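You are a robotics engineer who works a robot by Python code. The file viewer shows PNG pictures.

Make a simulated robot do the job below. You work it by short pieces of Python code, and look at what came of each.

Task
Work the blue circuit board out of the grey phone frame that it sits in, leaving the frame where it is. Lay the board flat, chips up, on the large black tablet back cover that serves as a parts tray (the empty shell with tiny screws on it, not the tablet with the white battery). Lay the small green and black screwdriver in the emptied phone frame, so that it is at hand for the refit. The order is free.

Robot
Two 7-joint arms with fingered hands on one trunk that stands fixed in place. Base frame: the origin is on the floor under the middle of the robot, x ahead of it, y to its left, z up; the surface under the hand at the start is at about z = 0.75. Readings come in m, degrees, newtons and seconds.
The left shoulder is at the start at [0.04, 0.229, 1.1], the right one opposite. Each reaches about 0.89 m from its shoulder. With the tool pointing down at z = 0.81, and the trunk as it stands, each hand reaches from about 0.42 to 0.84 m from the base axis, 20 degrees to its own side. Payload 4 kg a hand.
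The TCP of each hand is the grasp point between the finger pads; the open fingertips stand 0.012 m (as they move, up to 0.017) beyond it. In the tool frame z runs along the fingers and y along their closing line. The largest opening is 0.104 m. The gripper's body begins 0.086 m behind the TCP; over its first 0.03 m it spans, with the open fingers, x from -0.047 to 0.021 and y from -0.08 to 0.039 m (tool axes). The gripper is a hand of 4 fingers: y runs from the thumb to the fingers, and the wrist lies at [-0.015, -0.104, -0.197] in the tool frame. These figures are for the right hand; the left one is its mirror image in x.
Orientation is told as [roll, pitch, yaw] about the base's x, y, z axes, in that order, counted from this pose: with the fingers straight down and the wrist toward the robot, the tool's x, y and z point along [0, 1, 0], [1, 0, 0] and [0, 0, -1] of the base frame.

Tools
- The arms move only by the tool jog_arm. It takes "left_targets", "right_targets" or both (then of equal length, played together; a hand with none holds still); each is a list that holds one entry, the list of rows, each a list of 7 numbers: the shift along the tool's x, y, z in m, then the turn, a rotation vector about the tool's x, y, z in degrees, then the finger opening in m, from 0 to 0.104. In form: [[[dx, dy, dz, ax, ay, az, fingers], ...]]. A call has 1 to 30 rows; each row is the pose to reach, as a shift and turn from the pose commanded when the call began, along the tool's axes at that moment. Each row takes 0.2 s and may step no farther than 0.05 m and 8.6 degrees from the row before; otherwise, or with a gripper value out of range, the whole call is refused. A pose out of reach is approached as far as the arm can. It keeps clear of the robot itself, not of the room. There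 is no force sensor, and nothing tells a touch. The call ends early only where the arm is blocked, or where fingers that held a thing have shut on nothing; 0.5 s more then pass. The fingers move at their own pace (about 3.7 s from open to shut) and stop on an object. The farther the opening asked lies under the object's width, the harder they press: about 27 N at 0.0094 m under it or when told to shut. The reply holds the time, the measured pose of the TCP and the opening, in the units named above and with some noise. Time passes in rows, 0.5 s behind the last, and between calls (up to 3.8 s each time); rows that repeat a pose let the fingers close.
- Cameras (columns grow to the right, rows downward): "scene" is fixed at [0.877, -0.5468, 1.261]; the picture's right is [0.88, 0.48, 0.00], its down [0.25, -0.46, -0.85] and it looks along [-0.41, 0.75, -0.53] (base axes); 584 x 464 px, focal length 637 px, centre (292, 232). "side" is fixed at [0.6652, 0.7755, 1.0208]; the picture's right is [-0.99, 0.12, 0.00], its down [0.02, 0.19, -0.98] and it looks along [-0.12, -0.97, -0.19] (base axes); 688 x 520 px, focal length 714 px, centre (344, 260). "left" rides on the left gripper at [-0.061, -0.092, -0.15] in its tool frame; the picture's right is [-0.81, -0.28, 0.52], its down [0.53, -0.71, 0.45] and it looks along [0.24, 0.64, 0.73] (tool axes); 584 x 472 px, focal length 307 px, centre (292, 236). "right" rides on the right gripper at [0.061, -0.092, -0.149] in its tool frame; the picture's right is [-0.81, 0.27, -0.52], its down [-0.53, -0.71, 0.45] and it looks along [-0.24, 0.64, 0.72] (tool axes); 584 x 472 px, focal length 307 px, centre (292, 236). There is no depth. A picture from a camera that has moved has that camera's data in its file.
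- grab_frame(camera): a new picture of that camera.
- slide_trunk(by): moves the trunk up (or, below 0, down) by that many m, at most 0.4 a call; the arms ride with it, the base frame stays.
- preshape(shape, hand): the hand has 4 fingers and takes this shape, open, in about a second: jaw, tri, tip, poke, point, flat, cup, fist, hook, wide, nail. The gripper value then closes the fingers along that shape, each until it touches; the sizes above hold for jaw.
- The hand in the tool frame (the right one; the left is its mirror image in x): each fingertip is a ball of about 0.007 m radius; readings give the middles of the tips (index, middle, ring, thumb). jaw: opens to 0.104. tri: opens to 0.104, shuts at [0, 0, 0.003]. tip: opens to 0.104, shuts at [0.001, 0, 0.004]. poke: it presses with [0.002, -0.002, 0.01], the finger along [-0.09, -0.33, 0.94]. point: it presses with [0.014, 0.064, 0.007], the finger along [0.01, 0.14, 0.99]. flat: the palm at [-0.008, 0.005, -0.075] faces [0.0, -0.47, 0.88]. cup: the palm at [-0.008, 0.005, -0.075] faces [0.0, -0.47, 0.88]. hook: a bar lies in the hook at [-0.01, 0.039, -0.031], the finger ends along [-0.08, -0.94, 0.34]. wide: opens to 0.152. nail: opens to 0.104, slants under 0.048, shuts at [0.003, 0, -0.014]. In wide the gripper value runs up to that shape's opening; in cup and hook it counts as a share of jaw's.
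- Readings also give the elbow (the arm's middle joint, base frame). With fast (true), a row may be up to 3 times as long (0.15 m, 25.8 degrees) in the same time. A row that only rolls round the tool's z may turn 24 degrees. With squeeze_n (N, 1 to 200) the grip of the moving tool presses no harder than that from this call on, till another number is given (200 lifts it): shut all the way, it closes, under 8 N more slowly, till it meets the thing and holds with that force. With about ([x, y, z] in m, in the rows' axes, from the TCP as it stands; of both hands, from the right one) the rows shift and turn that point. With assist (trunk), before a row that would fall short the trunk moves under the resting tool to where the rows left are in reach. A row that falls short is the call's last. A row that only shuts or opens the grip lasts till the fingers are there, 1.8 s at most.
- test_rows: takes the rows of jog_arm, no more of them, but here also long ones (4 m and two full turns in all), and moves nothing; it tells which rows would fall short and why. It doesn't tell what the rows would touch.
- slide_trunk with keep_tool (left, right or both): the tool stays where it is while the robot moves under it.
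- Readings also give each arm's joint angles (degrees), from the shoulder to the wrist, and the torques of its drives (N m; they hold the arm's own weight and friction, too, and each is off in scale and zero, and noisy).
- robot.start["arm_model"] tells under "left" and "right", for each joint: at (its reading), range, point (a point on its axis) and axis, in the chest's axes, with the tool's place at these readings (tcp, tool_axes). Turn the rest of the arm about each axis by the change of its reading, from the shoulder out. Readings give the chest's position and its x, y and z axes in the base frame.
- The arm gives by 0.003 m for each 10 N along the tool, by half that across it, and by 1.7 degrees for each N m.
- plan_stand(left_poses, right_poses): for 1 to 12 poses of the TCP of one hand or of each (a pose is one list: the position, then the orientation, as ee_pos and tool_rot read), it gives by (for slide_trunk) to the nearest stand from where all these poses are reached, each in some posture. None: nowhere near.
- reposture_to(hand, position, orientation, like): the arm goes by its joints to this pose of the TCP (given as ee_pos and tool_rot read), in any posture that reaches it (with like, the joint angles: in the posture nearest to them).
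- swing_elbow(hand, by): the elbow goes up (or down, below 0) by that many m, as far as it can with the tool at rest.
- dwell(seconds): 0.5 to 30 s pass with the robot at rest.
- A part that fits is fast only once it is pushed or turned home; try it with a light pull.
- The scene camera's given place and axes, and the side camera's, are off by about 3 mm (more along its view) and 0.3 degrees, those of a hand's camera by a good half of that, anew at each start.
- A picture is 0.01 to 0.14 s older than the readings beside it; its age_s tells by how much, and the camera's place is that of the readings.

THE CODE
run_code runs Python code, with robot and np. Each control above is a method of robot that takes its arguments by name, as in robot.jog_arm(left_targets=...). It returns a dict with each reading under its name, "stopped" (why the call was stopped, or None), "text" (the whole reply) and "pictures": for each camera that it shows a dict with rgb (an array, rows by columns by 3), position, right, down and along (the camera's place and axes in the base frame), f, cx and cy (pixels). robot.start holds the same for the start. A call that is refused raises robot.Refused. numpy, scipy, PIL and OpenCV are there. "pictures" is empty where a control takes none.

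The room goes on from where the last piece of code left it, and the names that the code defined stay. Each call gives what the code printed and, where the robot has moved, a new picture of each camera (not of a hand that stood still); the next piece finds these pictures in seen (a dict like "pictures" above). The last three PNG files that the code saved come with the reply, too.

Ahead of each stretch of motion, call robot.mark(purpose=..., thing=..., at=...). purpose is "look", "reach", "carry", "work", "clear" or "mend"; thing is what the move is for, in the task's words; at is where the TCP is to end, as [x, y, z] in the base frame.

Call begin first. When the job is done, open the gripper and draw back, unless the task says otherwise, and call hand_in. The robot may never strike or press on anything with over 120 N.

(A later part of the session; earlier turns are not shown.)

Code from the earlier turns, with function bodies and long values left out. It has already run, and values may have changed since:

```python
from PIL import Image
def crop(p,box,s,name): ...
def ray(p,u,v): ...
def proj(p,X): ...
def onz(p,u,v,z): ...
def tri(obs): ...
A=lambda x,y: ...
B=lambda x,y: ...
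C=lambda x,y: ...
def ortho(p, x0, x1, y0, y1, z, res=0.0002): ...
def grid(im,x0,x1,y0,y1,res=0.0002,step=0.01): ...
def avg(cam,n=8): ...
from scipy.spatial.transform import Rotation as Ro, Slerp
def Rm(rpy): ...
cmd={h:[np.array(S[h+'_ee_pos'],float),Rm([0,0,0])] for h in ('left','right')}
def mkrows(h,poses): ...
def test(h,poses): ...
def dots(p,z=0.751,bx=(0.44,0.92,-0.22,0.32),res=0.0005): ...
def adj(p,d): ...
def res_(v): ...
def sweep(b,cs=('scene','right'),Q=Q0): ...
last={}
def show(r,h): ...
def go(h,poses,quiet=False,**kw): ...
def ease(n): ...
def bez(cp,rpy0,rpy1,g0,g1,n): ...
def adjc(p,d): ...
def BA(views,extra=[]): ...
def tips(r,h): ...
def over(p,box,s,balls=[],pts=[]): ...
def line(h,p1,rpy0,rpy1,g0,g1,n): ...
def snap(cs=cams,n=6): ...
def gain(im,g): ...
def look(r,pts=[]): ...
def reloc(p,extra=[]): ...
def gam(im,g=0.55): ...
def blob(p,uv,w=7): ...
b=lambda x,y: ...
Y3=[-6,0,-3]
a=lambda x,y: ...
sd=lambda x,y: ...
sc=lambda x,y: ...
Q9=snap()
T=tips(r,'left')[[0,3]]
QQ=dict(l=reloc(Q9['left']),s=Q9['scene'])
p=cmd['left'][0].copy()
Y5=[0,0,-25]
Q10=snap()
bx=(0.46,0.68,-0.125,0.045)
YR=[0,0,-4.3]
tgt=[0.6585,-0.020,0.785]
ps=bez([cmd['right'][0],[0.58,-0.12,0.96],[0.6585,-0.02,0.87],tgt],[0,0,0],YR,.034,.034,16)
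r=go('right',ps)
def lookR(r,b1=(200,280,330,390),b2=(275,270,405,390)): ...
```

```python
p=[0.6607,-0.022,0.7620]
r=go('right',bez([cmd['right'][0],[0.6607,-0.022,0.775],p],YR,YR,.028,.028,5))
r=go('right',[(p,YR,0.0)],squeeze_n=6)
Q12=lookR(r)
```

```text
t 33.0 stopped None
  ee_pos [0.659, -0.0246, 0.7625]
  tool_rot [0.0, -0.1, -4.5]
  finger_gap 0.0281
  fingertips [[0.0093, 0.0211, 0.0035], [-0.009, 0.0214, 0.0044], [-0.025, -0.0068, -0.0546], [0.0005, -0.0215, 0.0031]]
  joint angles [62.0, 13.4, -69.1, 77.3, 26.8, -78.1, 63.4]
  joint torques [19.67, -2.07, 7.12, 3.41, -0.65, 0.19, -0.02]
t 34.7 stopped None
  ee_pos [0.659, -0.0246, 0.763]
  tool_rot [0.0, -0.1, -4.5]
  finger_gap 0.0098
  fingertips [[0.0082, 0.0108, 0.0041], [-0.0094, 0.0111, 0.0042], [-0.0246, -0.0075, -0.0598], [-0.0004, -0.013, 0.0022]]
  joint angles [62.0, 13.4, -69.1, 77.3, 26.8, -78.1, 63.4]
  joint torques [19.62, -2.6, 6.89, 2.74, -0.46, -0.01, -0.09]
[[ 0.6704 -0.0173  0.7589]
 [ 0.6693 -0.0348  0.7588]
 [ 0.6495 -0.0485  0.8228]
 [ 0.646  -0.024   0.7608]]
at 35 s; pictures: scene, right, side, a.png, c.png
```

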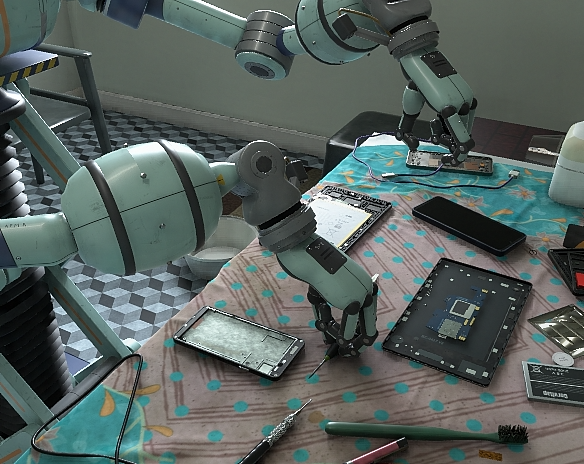

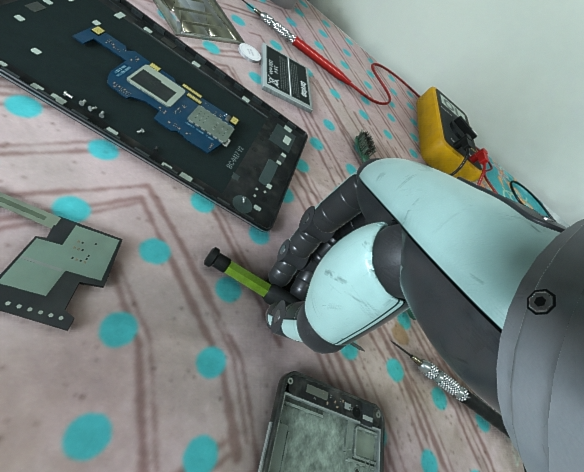

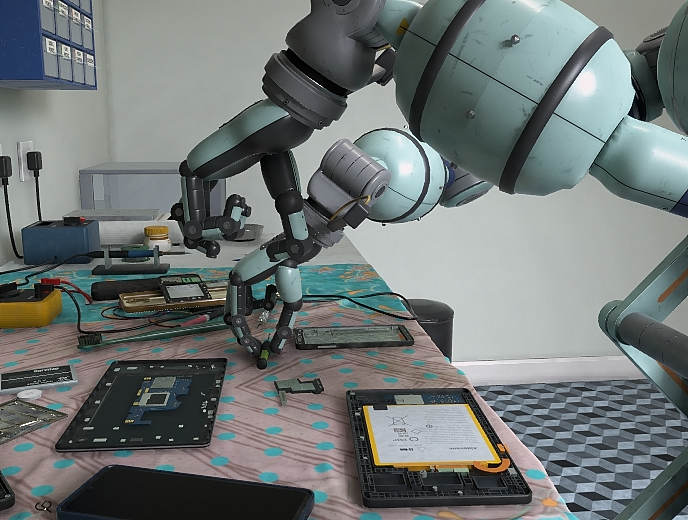

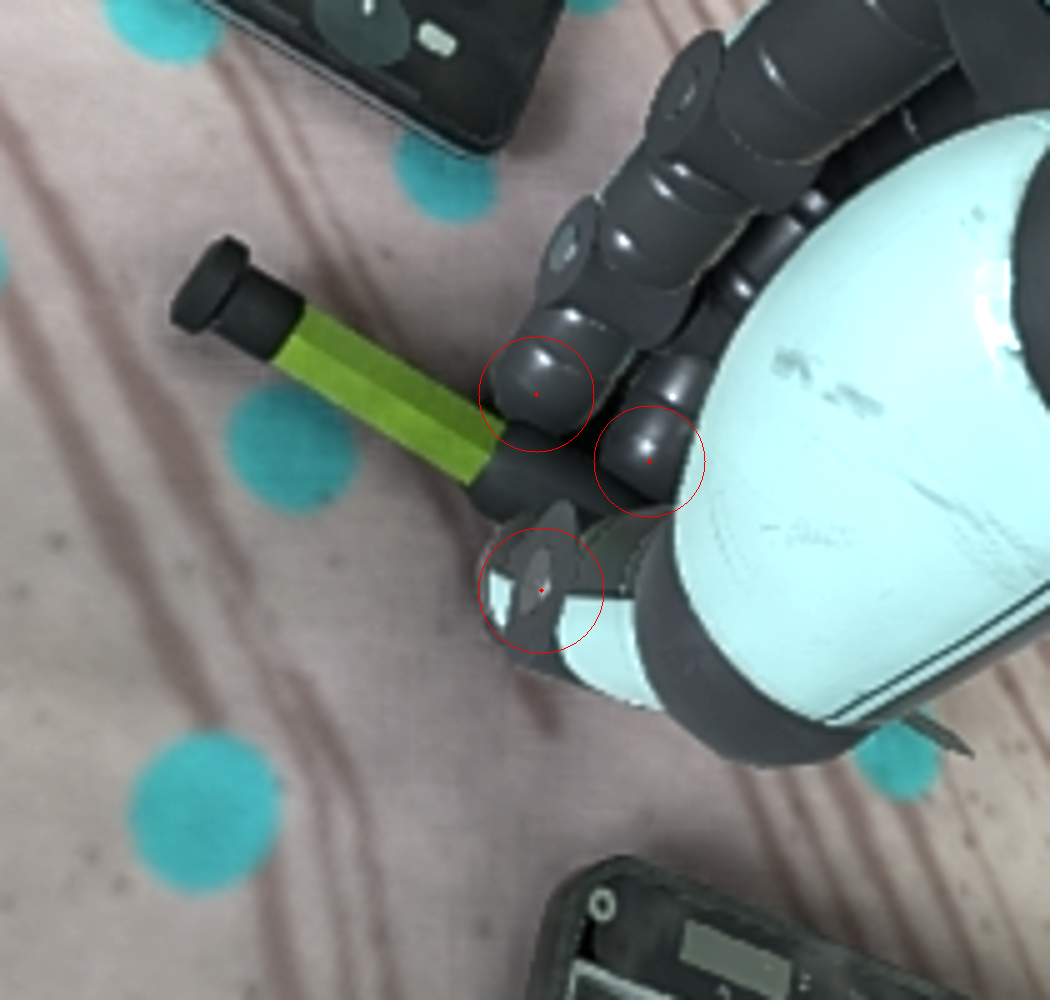

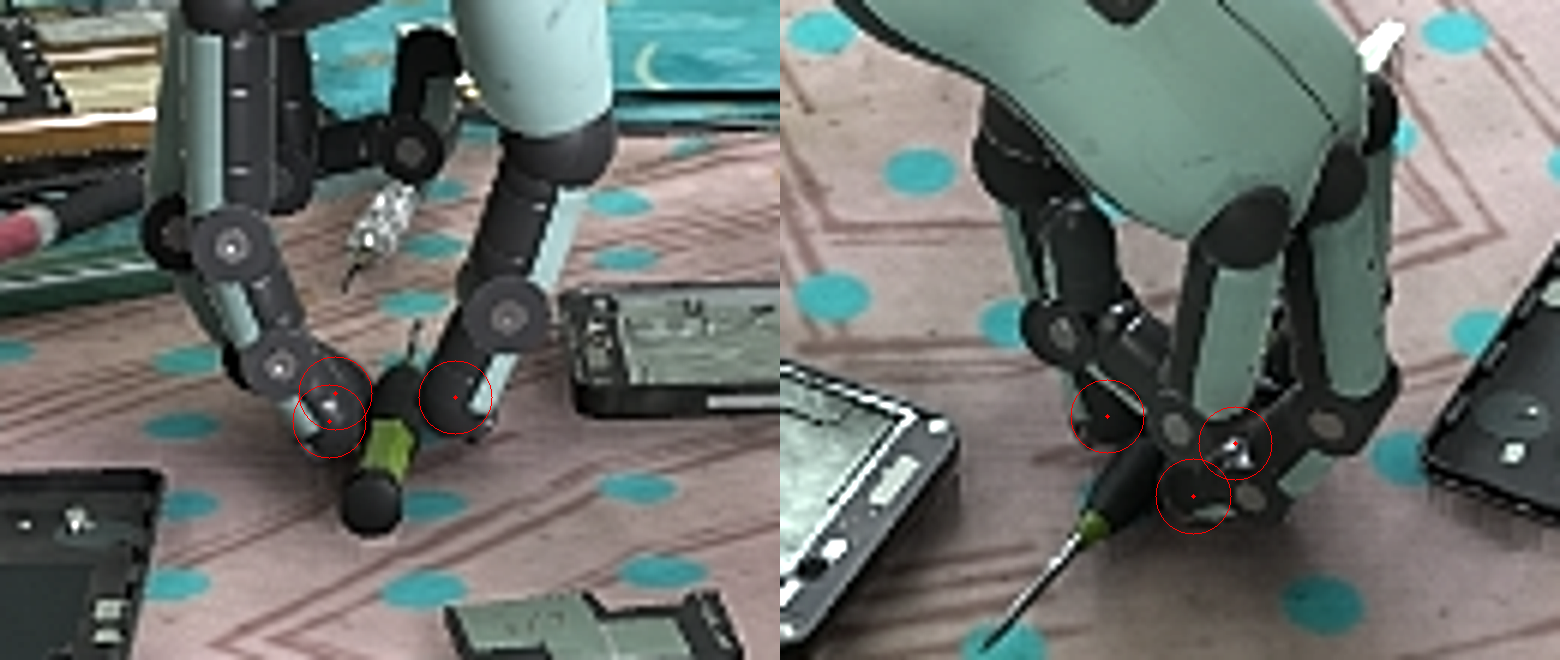

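```python
robot.mark(purpose='carry',thing='green and black screwdriver',at=[0.542,-0.070,0.766])
r=go('right',line('right',cmd['right'][0]+[-0.001,0,0.018],YR,YR,0,0,5))
Q13=lookR(r)
```

```text
clock: 36.3
left_ee_pos: [0.678, 0.1996, 0.9012]
left_tool_rot: [0.4, 0.3, -24.8]
left_finger_gap: 0.0429
left_shape: nail
left_fingertips: [[-0.0009, 0.028, -0.0137], [0.0089, -0.004, -0.0474], [0.0244, -0.007, -0.0558], [-0.0013, -0.0283, -0.015]]
left_joint angles: [59.9, 29.2, -36.1, 82.9, 50.2, -82.5, 5.2]
left_joint torques: [21.28, 2.24, 6.16, 5.18, -0.1, 0.7, -0.13]
left_elbow: [0.3195, 0.3814, 0.9614]
right_ee_pos: [0.6582, -0.022, 0.781]
right_tool_rot: [0.0, -0.1, -4.4]
right_finger_gap: 0.0
right_shape: tri
right_fingertips: [[0.0095, 0.0044, 0.0037], [-0.0082, 0.0041, 0.0034], [-0.0253, -0.008, -0.055], [-0.0004, -0.0066, 0.0025]]
right_joint angles: [63.1, 13.4, -68.3, 78.3, 27.7, -80.0, 62.9]
right_joint torques: [19.75, -2.85, 7.22, 2.89, -0.59, 0.13, -0.03]
right_elbow: [0.3519, -0.2824, 0.9548]
right joints allow a turn about the tool's z of: [70.0, -100.0]
trunk travel left (down, up): [-0.305, 0.202]
chest position: [0.016, -0.0005, 1.0993]
chest axes: [[0.9999, 0.0, -0.0139], [0.0, 1.0, 0.0], [0.0139, 0.0, 0.9999]]
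stopped in row 5 (right hand): the held thing left the tool; the commanded pose is now the measured one
[[ 0.6633 -0.0129  0.7773]
 [ 0.6617 -0.0305  0.7776]
 [ 0.6482 -0.0466  0.836 ]
 [ 0.6516 -0.0219  0.7785]]
at 36 s; pictures: scene, right, side, a.png, c.png
```

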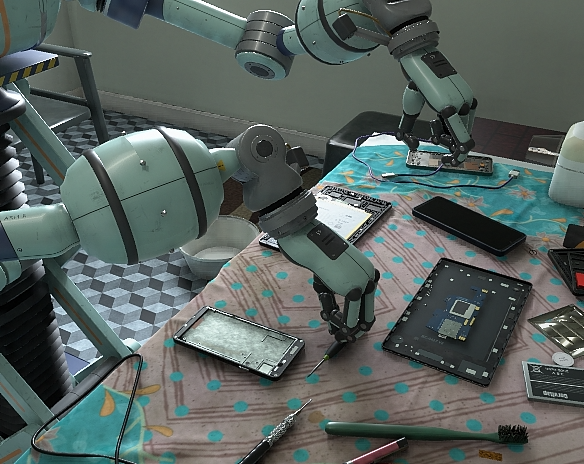

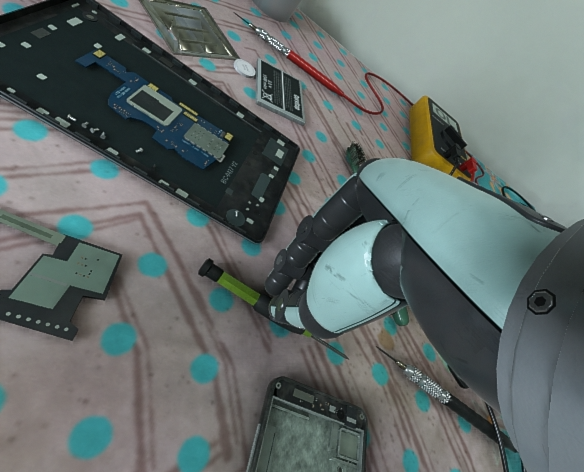

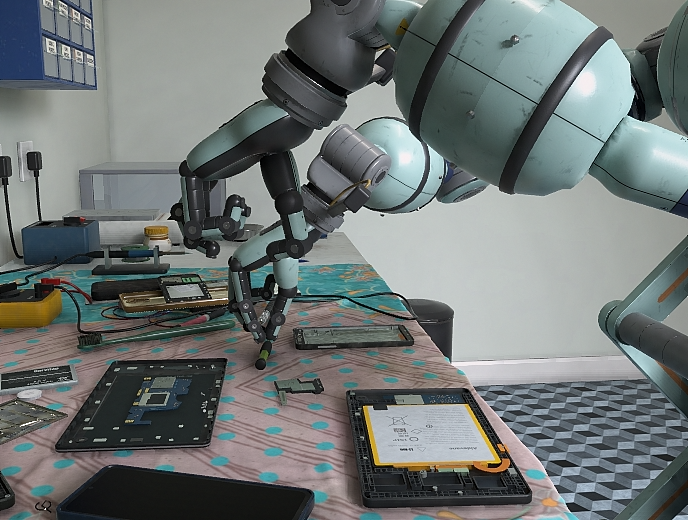

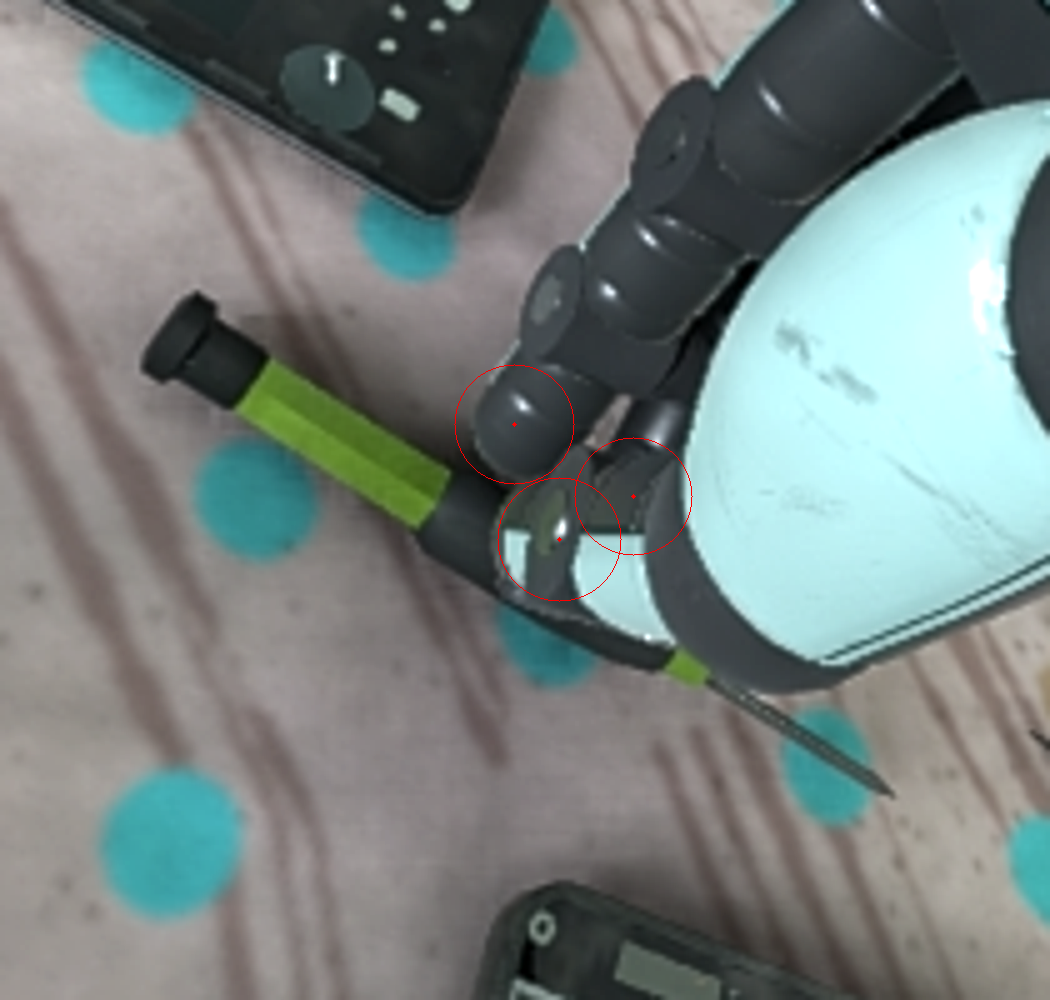

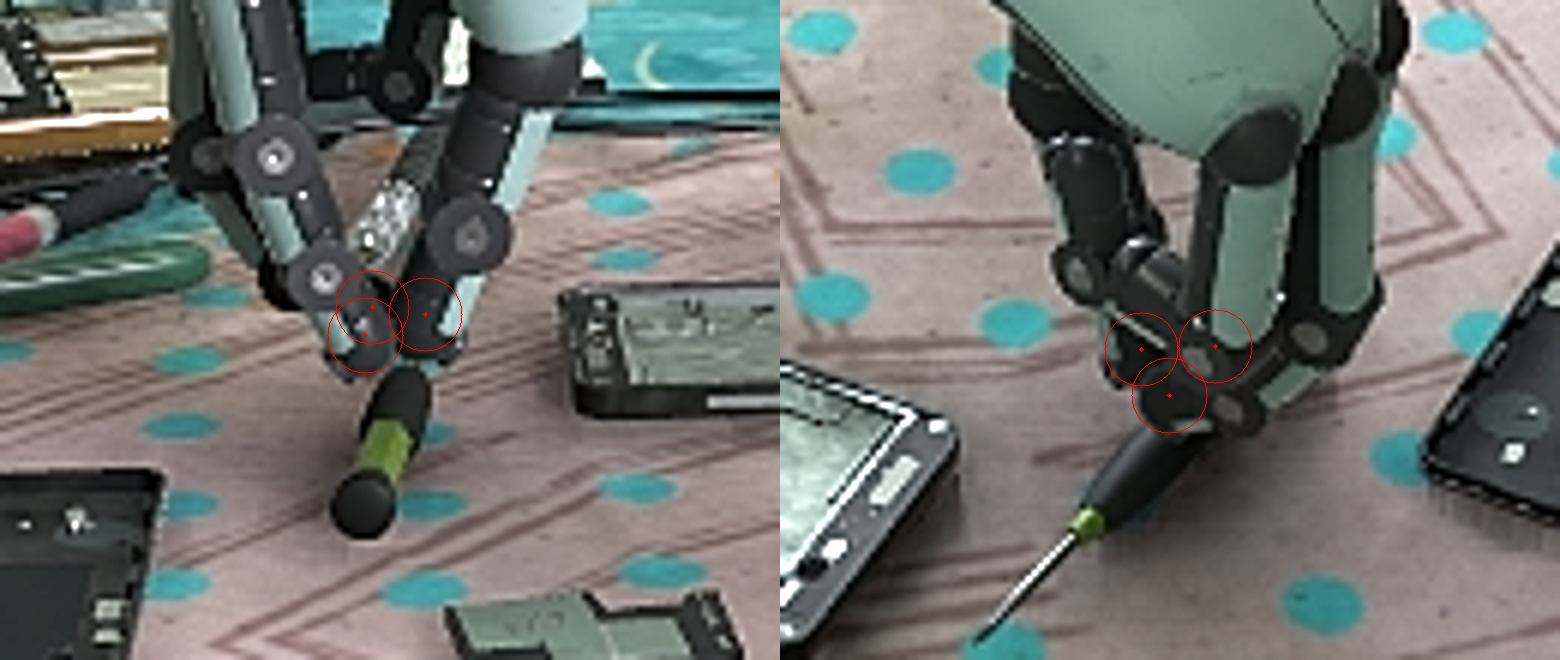

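```python
r=last['right']; cmd['right']=[np.array(r['right_ee_pos'],float),Rm(r['right_tool_rot'])]
R13=reloc(Q13['right'])
a=lambda x,y:(R13,170+x/5-.5,200+y/5-.5)
sd=lambda x,y:(Q13['side'],200+x/6-.5,280+y/6-.5); sc=lambda x,y:(Q13['scene'],275+(x-780)/6-.5,270+y/6-.5)
tip,e=tri([a(893,796),sc(975,643)]);print(tip,e)
nose,e=tri([a(688,668),sc(1087,524)]);print(nose,e)
cap,e=tri([a(178,337),sd(364,504)]);print(cap,e)
d=cap-tip; yaw=-np.degrees(np.arctan2(d[0],d[1])); u=d/np.linalg.norm(d)
G=cap-u*0.0465; print(yaw,np.linalg.norm(d),G)
YR2=[0,0,round(yaw,1)]
tgt=np.r_[(G-u*0.002)[:2],0.764]
robot.mark(purpose='mend',thing='green and black screwdriver',at=[float(tgt[0]),float(tgt[1]),0.7445])
r=robot.preshape(shape='nail',hand='right')
r=go('right',line('right',tgt,YR,YR2,.026,.026,11))
Q14=lookR(r)
```

```text
reloc 16 [-0.0024  0.      0.0005  0.0011  0.0007  0.0004] 0.9632966538480341
[ 0.6493 -0.0874  0.757 ] [array([-0. , -0.2]), array([-0.1,  0. ])]
[ 0.6537 -0.0508  0.7579] [array([-0.2, -1.2]), array([-0.7,  0.1])]
[0.664  0.0275 0.7575] [array([ 0.2, -0.3]), array([0.2, 0.1])]
-7.280624441721975 0.1157814081035185 [ 0.6581 -0.0187  0.7573]
t 39.8 stopped None
  ee_pos [0.659, -0.021, 0.7644]
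  tool_rot [0.1, 0.3, -7.1]
  finger_gap 0.0266
  fingertips [[0.0024, 0.02, -0.0137], [-0.0087, -0.0045, -0.047], [-0.0241, -0.0071, -0.0546], [0.0017, -0.0209, -0.0167]]
  joint angles [61.8, 12.1, -68.6, 76.4, 25.7, -80.0, 65.4]
  joint torques [19.67, -2.4, 7.06, 3.39, -0.65, 0.18, -0.01]
[[ 0.6792 -0.0211  0.778 ]
 [ 0.6537 -0.0292  0.8114]
 [ 0.6492 -0.0442  0.819 ]
 [ 0.6386 -0.0168  0.7812]]
at 40 s; pictures: scene, right, side, a.png, c.png
```

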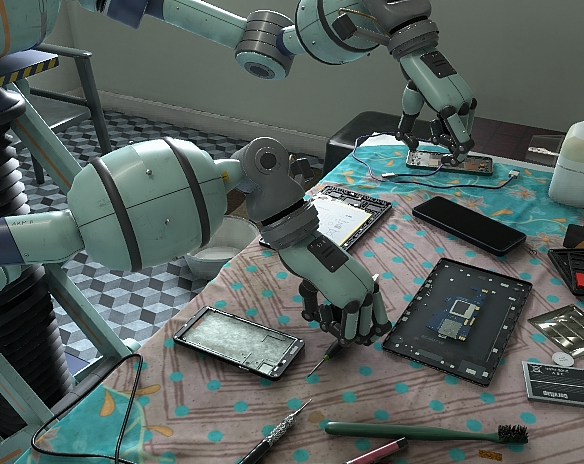

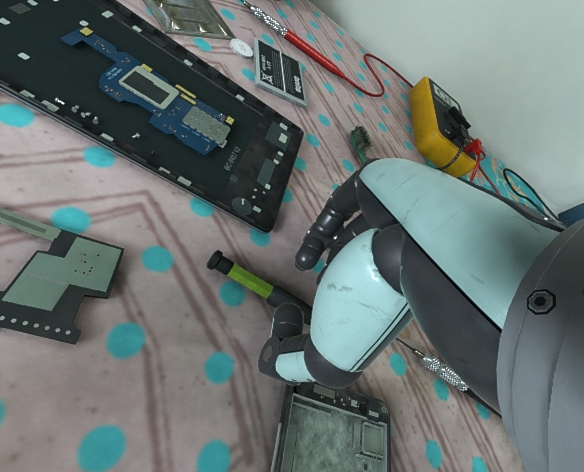

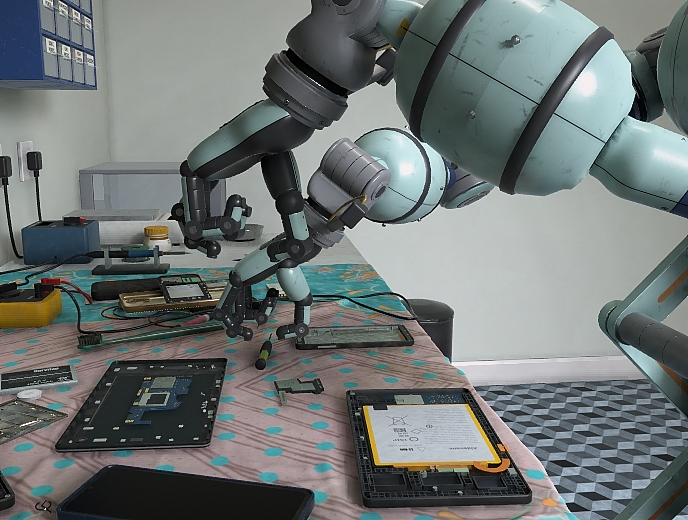

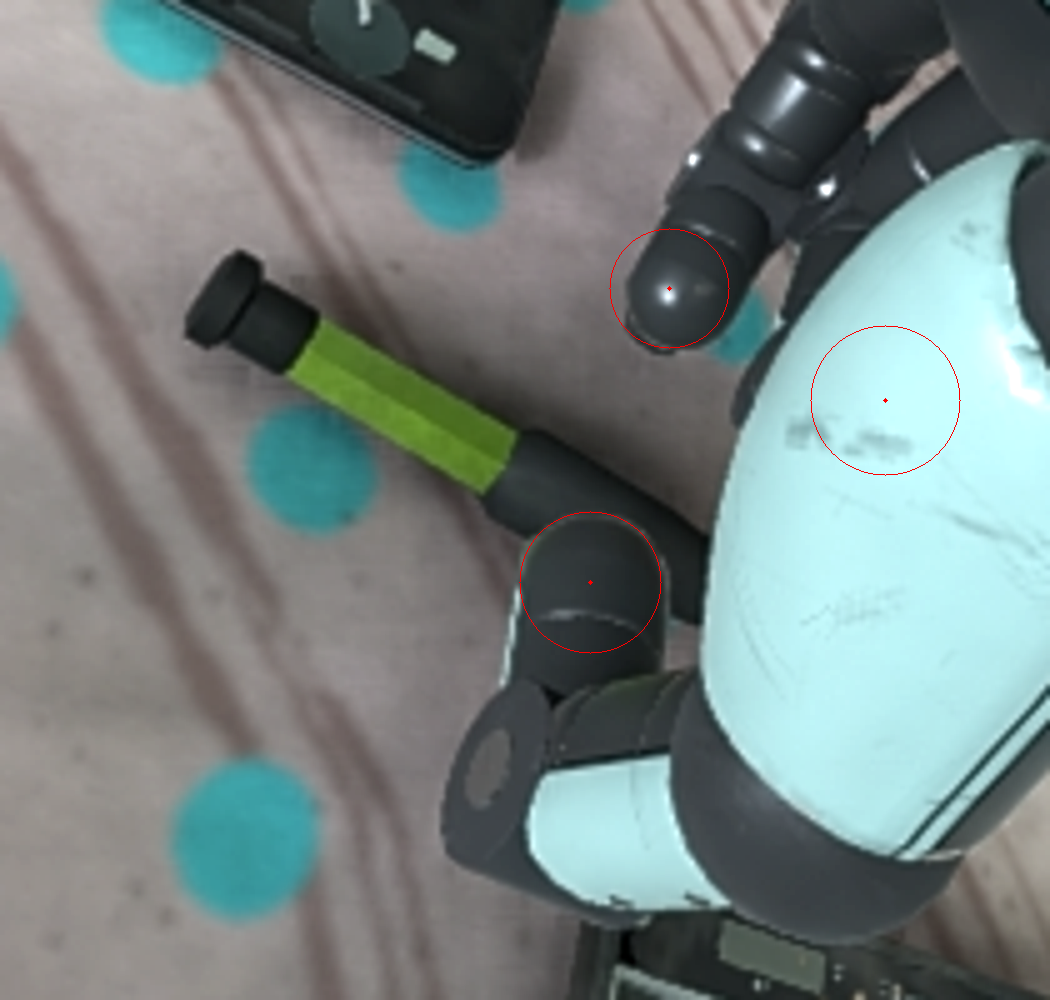

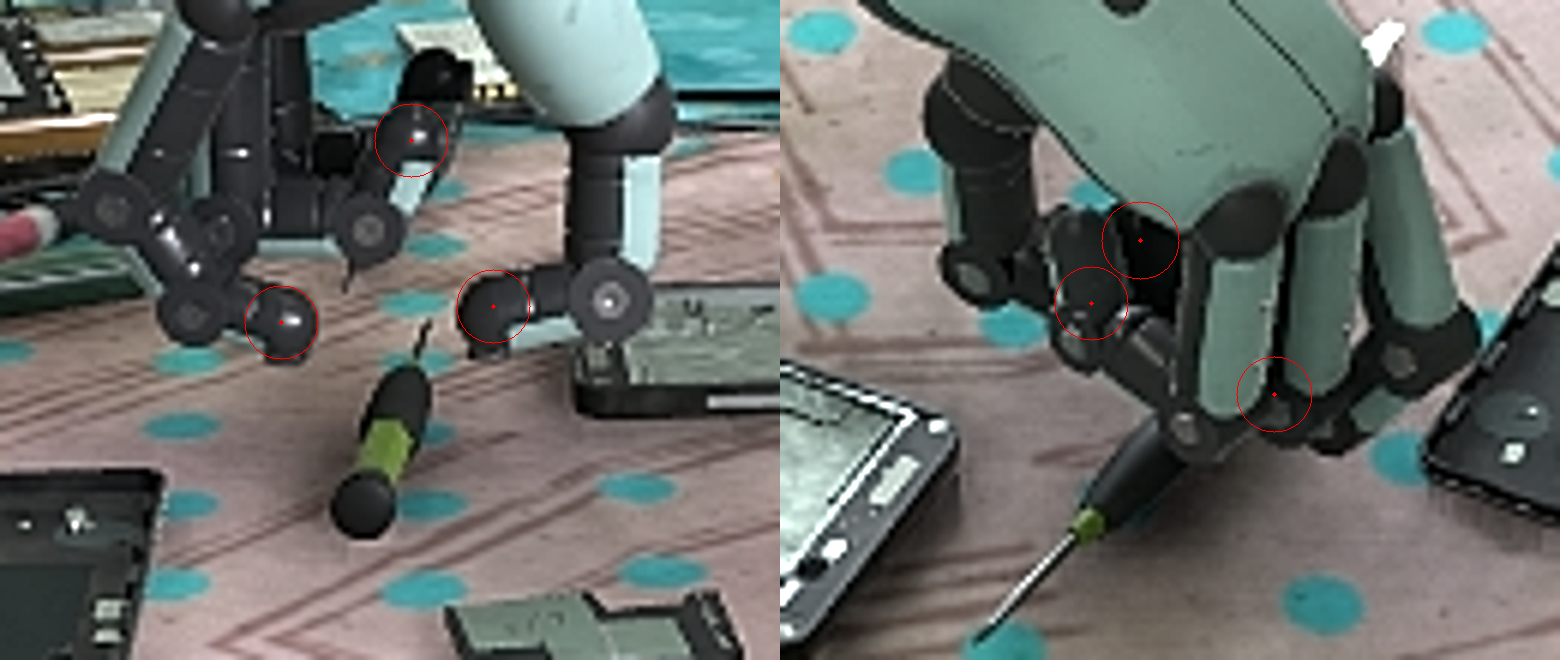

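```python
YR3=[0,-1.2,YR2[2]]
p=cmd['right'][0]+[-0.0008,0,-0.0213]
r=go('right',line('right',p,YR2,YR3,.026,.026,6))
r=go('right',[(p,YR3,0.0)],squeeze_n=5)
Q15=lookR(r)
```

```text
t 41.5 stopped None
  ee_pos [0.658, -0.0214, 0.7425]
  tool_rot [0.1, -1.4, -7.1]
  finger_gap 0.026
  fingertips [[0.0024, 0.02, -0.0137], [-0.0087, -0.0045, -0.047], [-0.0241, -0.0071, -0.0546], [0.0017, -0.0209, -0.0167]]
  joint angles [59.8, 12.2, -69.6, 76.1, 22.4, -77.6, 67.0]
  joint torques [17.57, -2.36, 6.33, 2.94, -0.25, -0.12, -0.05]
t 43.0 stopped None
  ee_pos [0.6579, -0.0217, 0.7426]
  tool_rot [0.1, -1.4, -7.1]
  finger_gap 0.01
  fingertips [[0.0033, 0.0112, -0.0143], [-0.0085, -0.0032, -0.0517], [-0.0247, -0.0071, -0.0593], [0.0033, -0.0135, -0.0145]]
  joint angles [59.7, 12.2, -69.6, 76.2, 22.4, -77.7, 67.1]
  joint torques [17.89, -2.55, 6.19, 2.9, -0.17, -0.1, -0.11]
[[ 0.6691 -0.0198  0.7572]
 [ 0.6524 -0.0297  0.7942]
 [ 0.6464 -0.0453  0.8017]
 [ 0.6446 -0.0167  0.7568]]
at 43 s; pictures: scene, right, side, a.png, c.png
```

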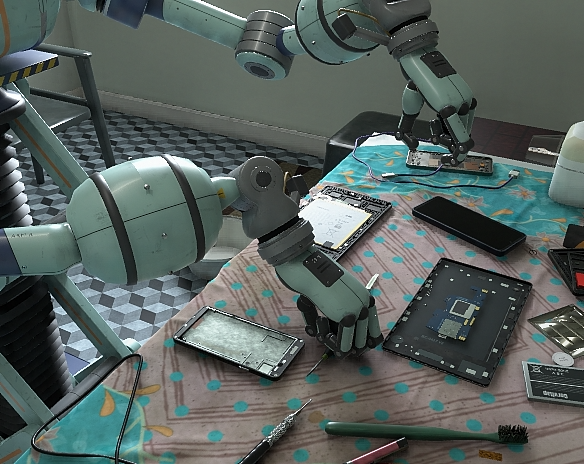

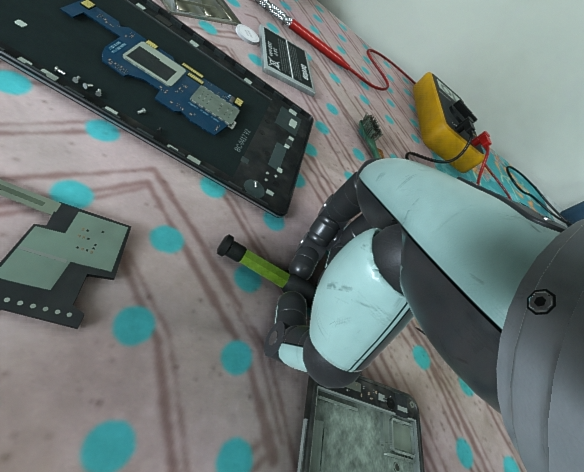

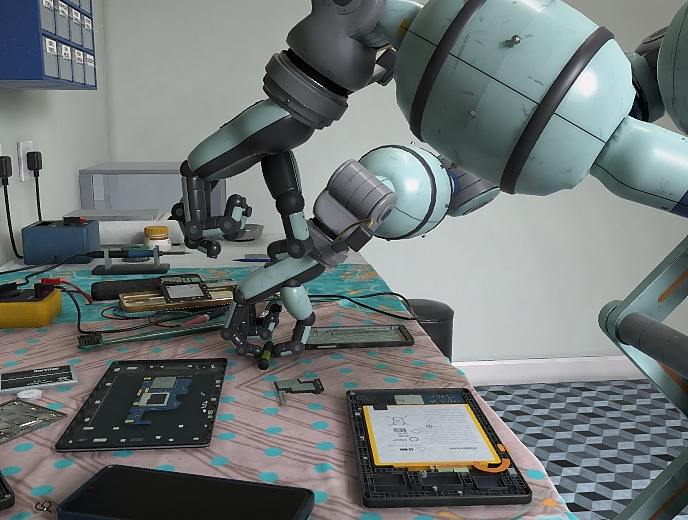

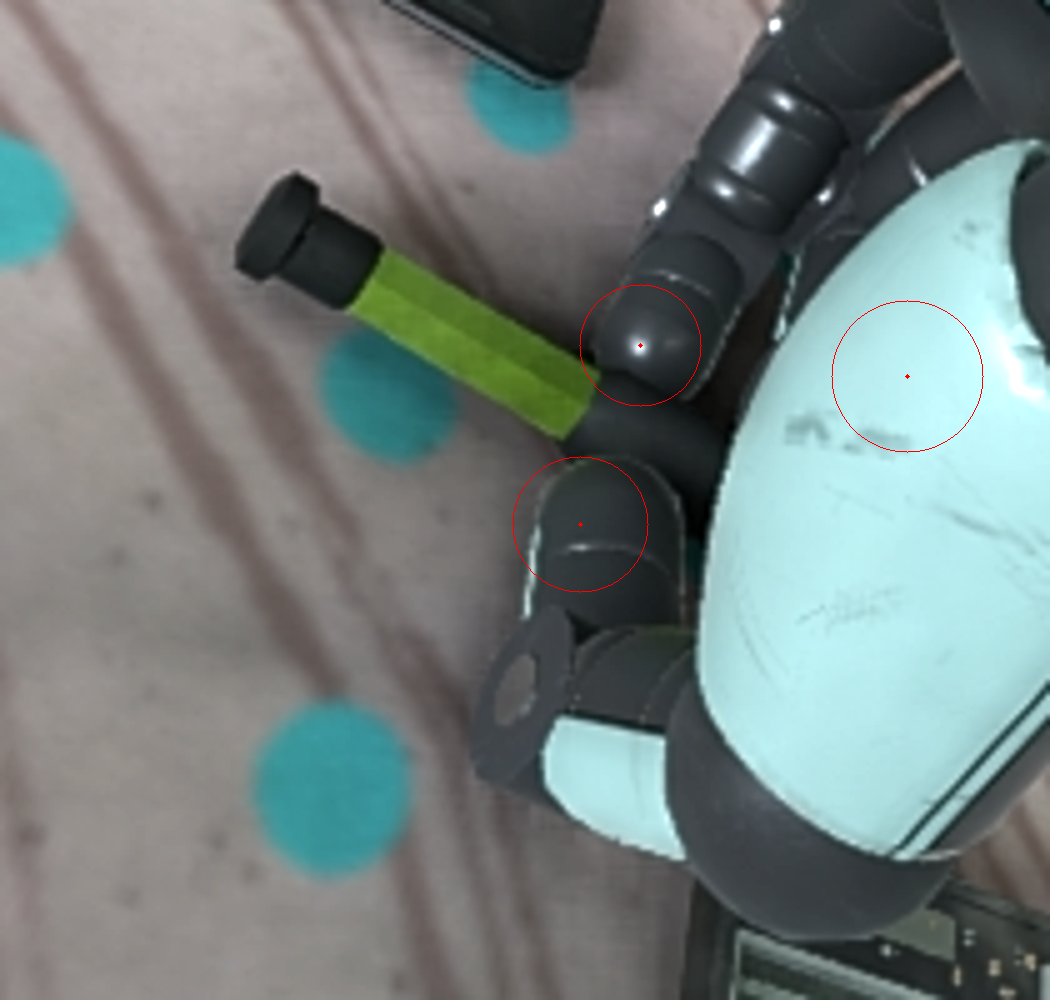

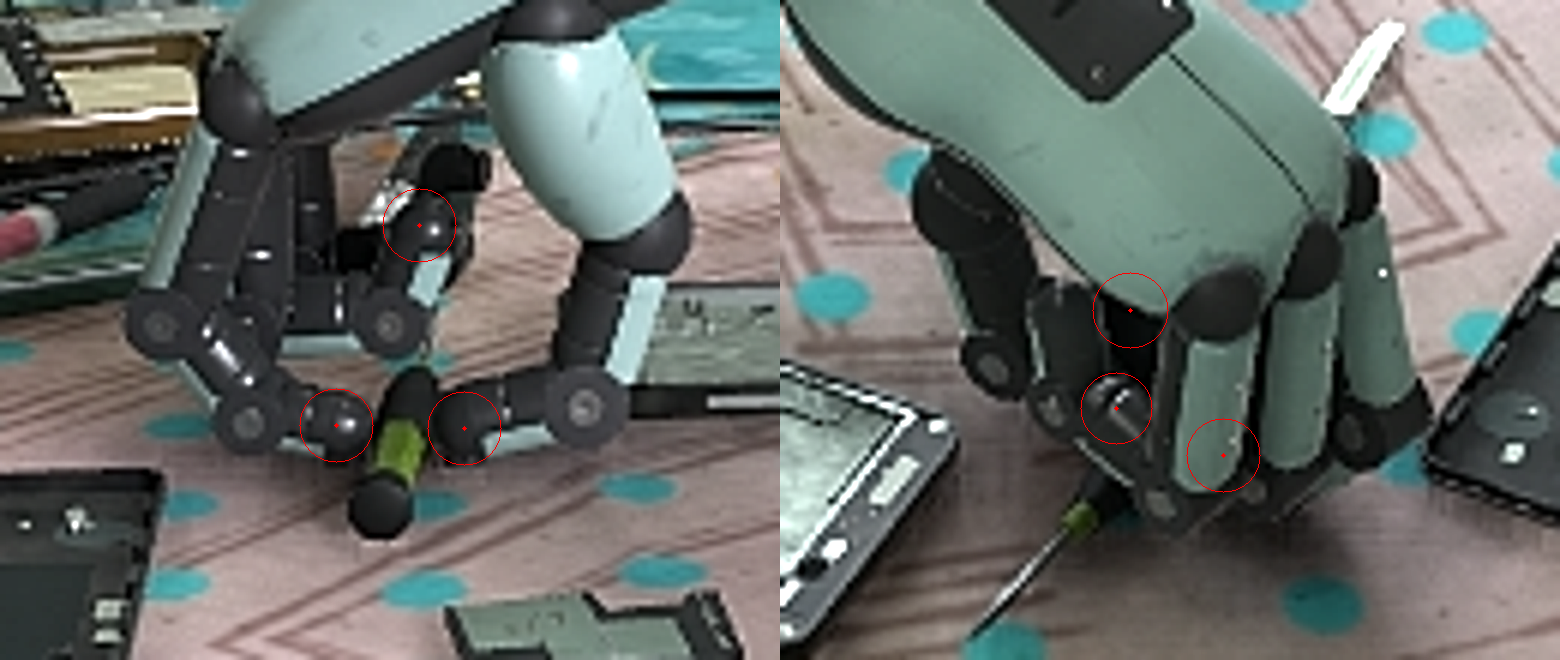

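```python
robot.mark(purpose='carry',thing='green and black screwdriver',at=[0.538,-0.069,0.747])
r=go('right',line('right',cmd['right'][0]+[0,0,0.018],YR3,YR3,0,0,5))
Q16=lookR(r)
```

```text
t 44.3 stopped None
  ee_pos [0.6563, -0.0212, 0.7592]
  tool_rot [0.1, -1.4, -7.1]
  finger_gap 0.0088
  fingertips [[0.0031, 0.0109, -0.0133], [-0.009, -0.0021, -0.0574], [-0.0239, -0.0053, -0.0633], [0.0033, -0.0135, -0.0145]]
  joint angles [60.7, 12.5, -68.7, 77.6, 23.3, -79.7, 66.4]
  joint torques [20.01, -2.5, 7.33, 3.07, -0.51, 0.19, -0.09]
[[ 0.6672 -0.0195  0.7728]
 [ 0.6517 -0.0298  0.8165]
 [ 0.6465 -0.0442  0.8223]
 [ 0.643  -0.0162  0.7734]]
at 44 s; pictures: scene, right, side, a.png, c.png
```

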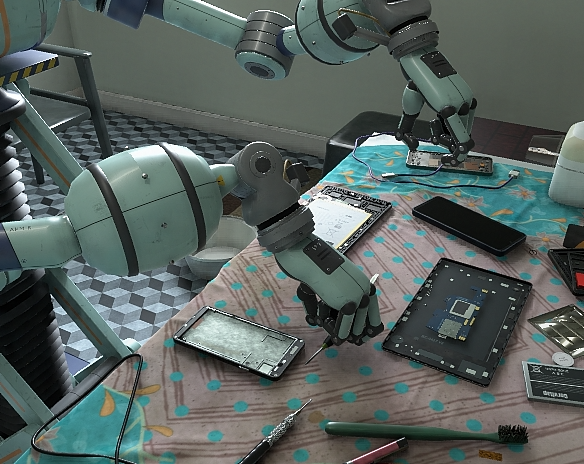

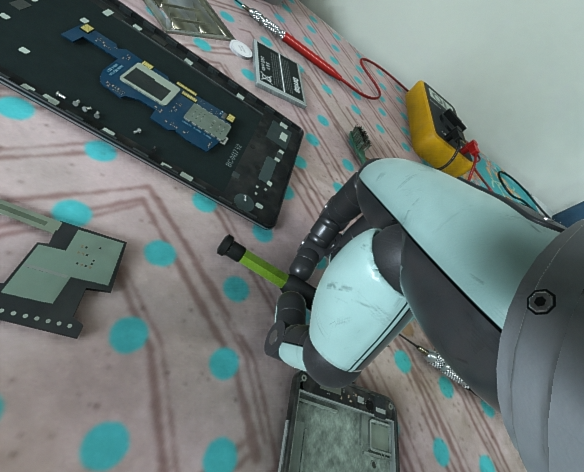

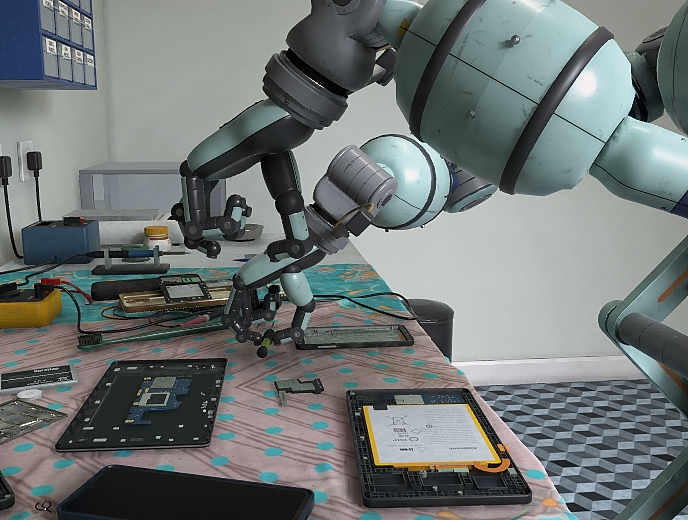

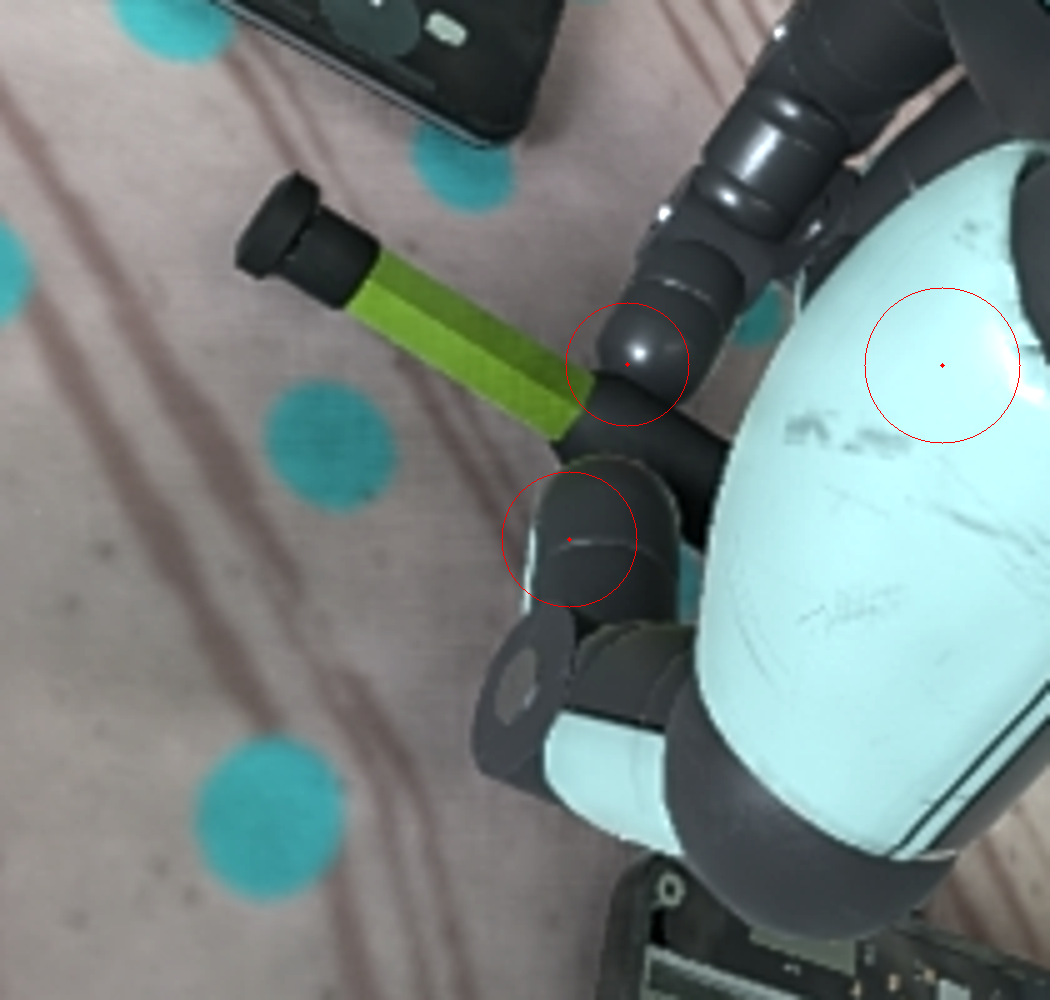

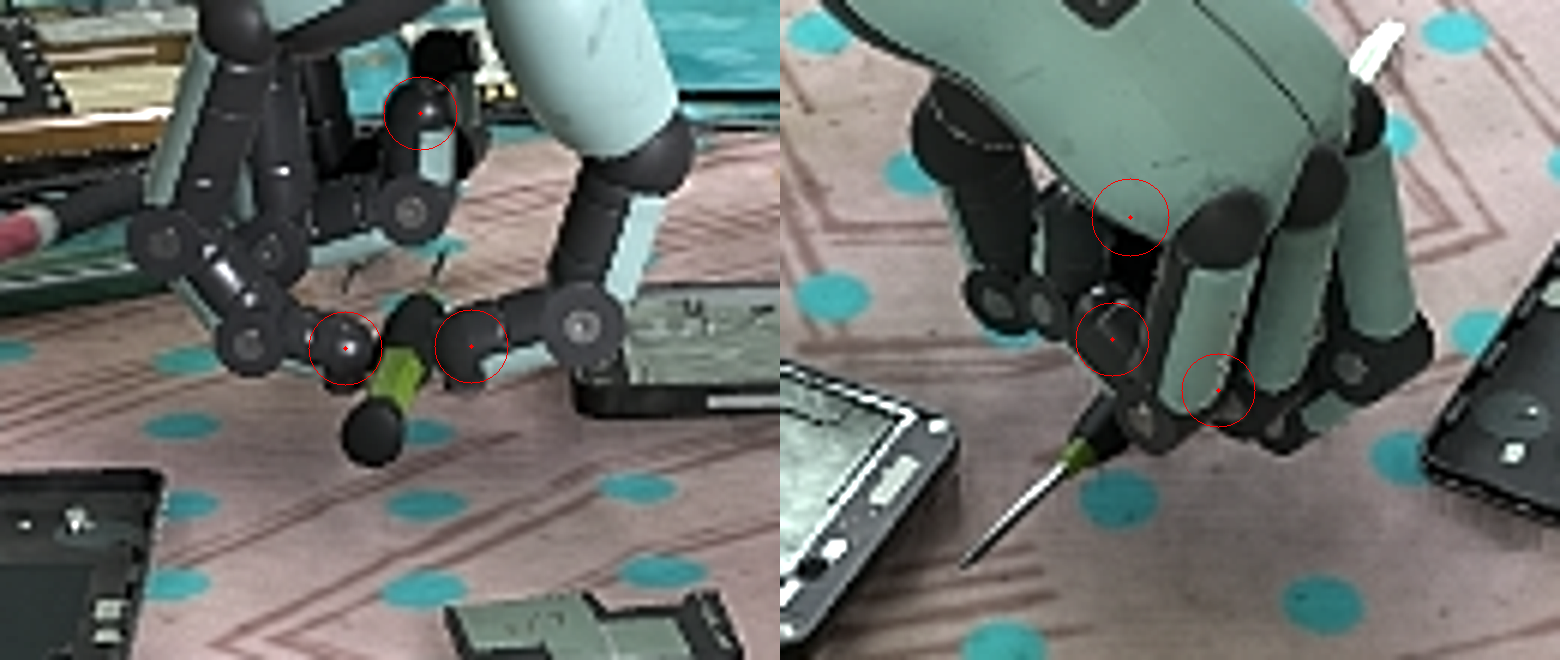

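```python
R16=reloc(Q16['right'])
a=lambda x,y:(R16,170+x/5-.5,200+y/5-.5)
sd=lambda x,y:(Q16['side'],200+x/6-.5,280+y/6-.5); sc=lambda x,y:(Q16['scene'],275+(x-780)/6-.5,270+y/6-.5)
tip,e=tri([sd(443,253),sc(961,568)]);print(tip,e)
cap,e=tri([a(277,225),sd(373,432)]);print(cap,e)
d=cap-tip; yaw=-np.degrees(np.arctan2(d[0],d[1])); print(yaw,np.linalg.norm(d))
dy=94-yaw; YR4=[0,-0.7,YR3[2]+dy]
Rz=Ro.from_euler('z',dy,degrees=True).as_matrix()
capT=np.array([0.491,-0.0812,0])
pT=capT-Rz@(cap-cmd['right'][0]); pT[2]=0.7545
print(YR4,pT)
ps=bez([cmd['right'][0],cmd['right'][0]+[-0.01,-0.004,0.018],pT+[0.005,0.002,0.028],pT],YR3,YR4,0,0,21)
t=test('right',ps)
if 'every row' in t['text']:
    r=go('right',ps)
    Q17=lookR(r,(285,270,425,380),(170,280,310,390))
```

```text
reloc 14 [-0.004   0.0003  0.0019  0.0003 -0.0012  0.0013] 0.9621808148956452
[ 0.6462 -0.0859  0.7725] [array([ 0.4, -0.2]), array([0.4, 0.3])]
[0.6623 0.028  0.7715] [array([ 0.1, -0.1]), array([0.1, 0. ])]
-8.044601211566608 0.11503869595903611
[0, -0.7, np.float64(94.7446012115666)] [ 0.5397 -0.0761  0.7545]
every row is in reach
right fingertips at the last pose, as now bent (base frame): [[0.536, -0.066, 0.766], [0.549, -0.079, 0.81], [0.565, -0.08, 0.817], [0.538, -0.091, 0.768]]
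t 48.8 stopped None
  ee_pos [0.5399, -0.0768, 0.7519]
  tool_rot [0.2, -0.6, 94.4]
  finger_gap 0.0087
  fingertips [[0.0031, 0.0109, -0.0133], [-0.009, -0.0021, -0.0574], [-0.0239, -0.0053, -0.0633], [0.002, -0.0148, -0.0147]]
  joint angles [61.0, 32.6, -68.7, 83.7, 94.6, -67.1, -54.1]
  joint torques [18.69, -0.38, 7.9, 2.77, 0.39, 0.22, -0.02]
[[ 0.536  -0.0663  0.7653]
 [ 0.5493 -0.0788  0.8092]
 [ 0.5644 -0.0809  0.8151]
 [ 0.5391 -0.0919  0.7665]]
at 49 s; pictures: scene, right, side, a.png, c.png
```

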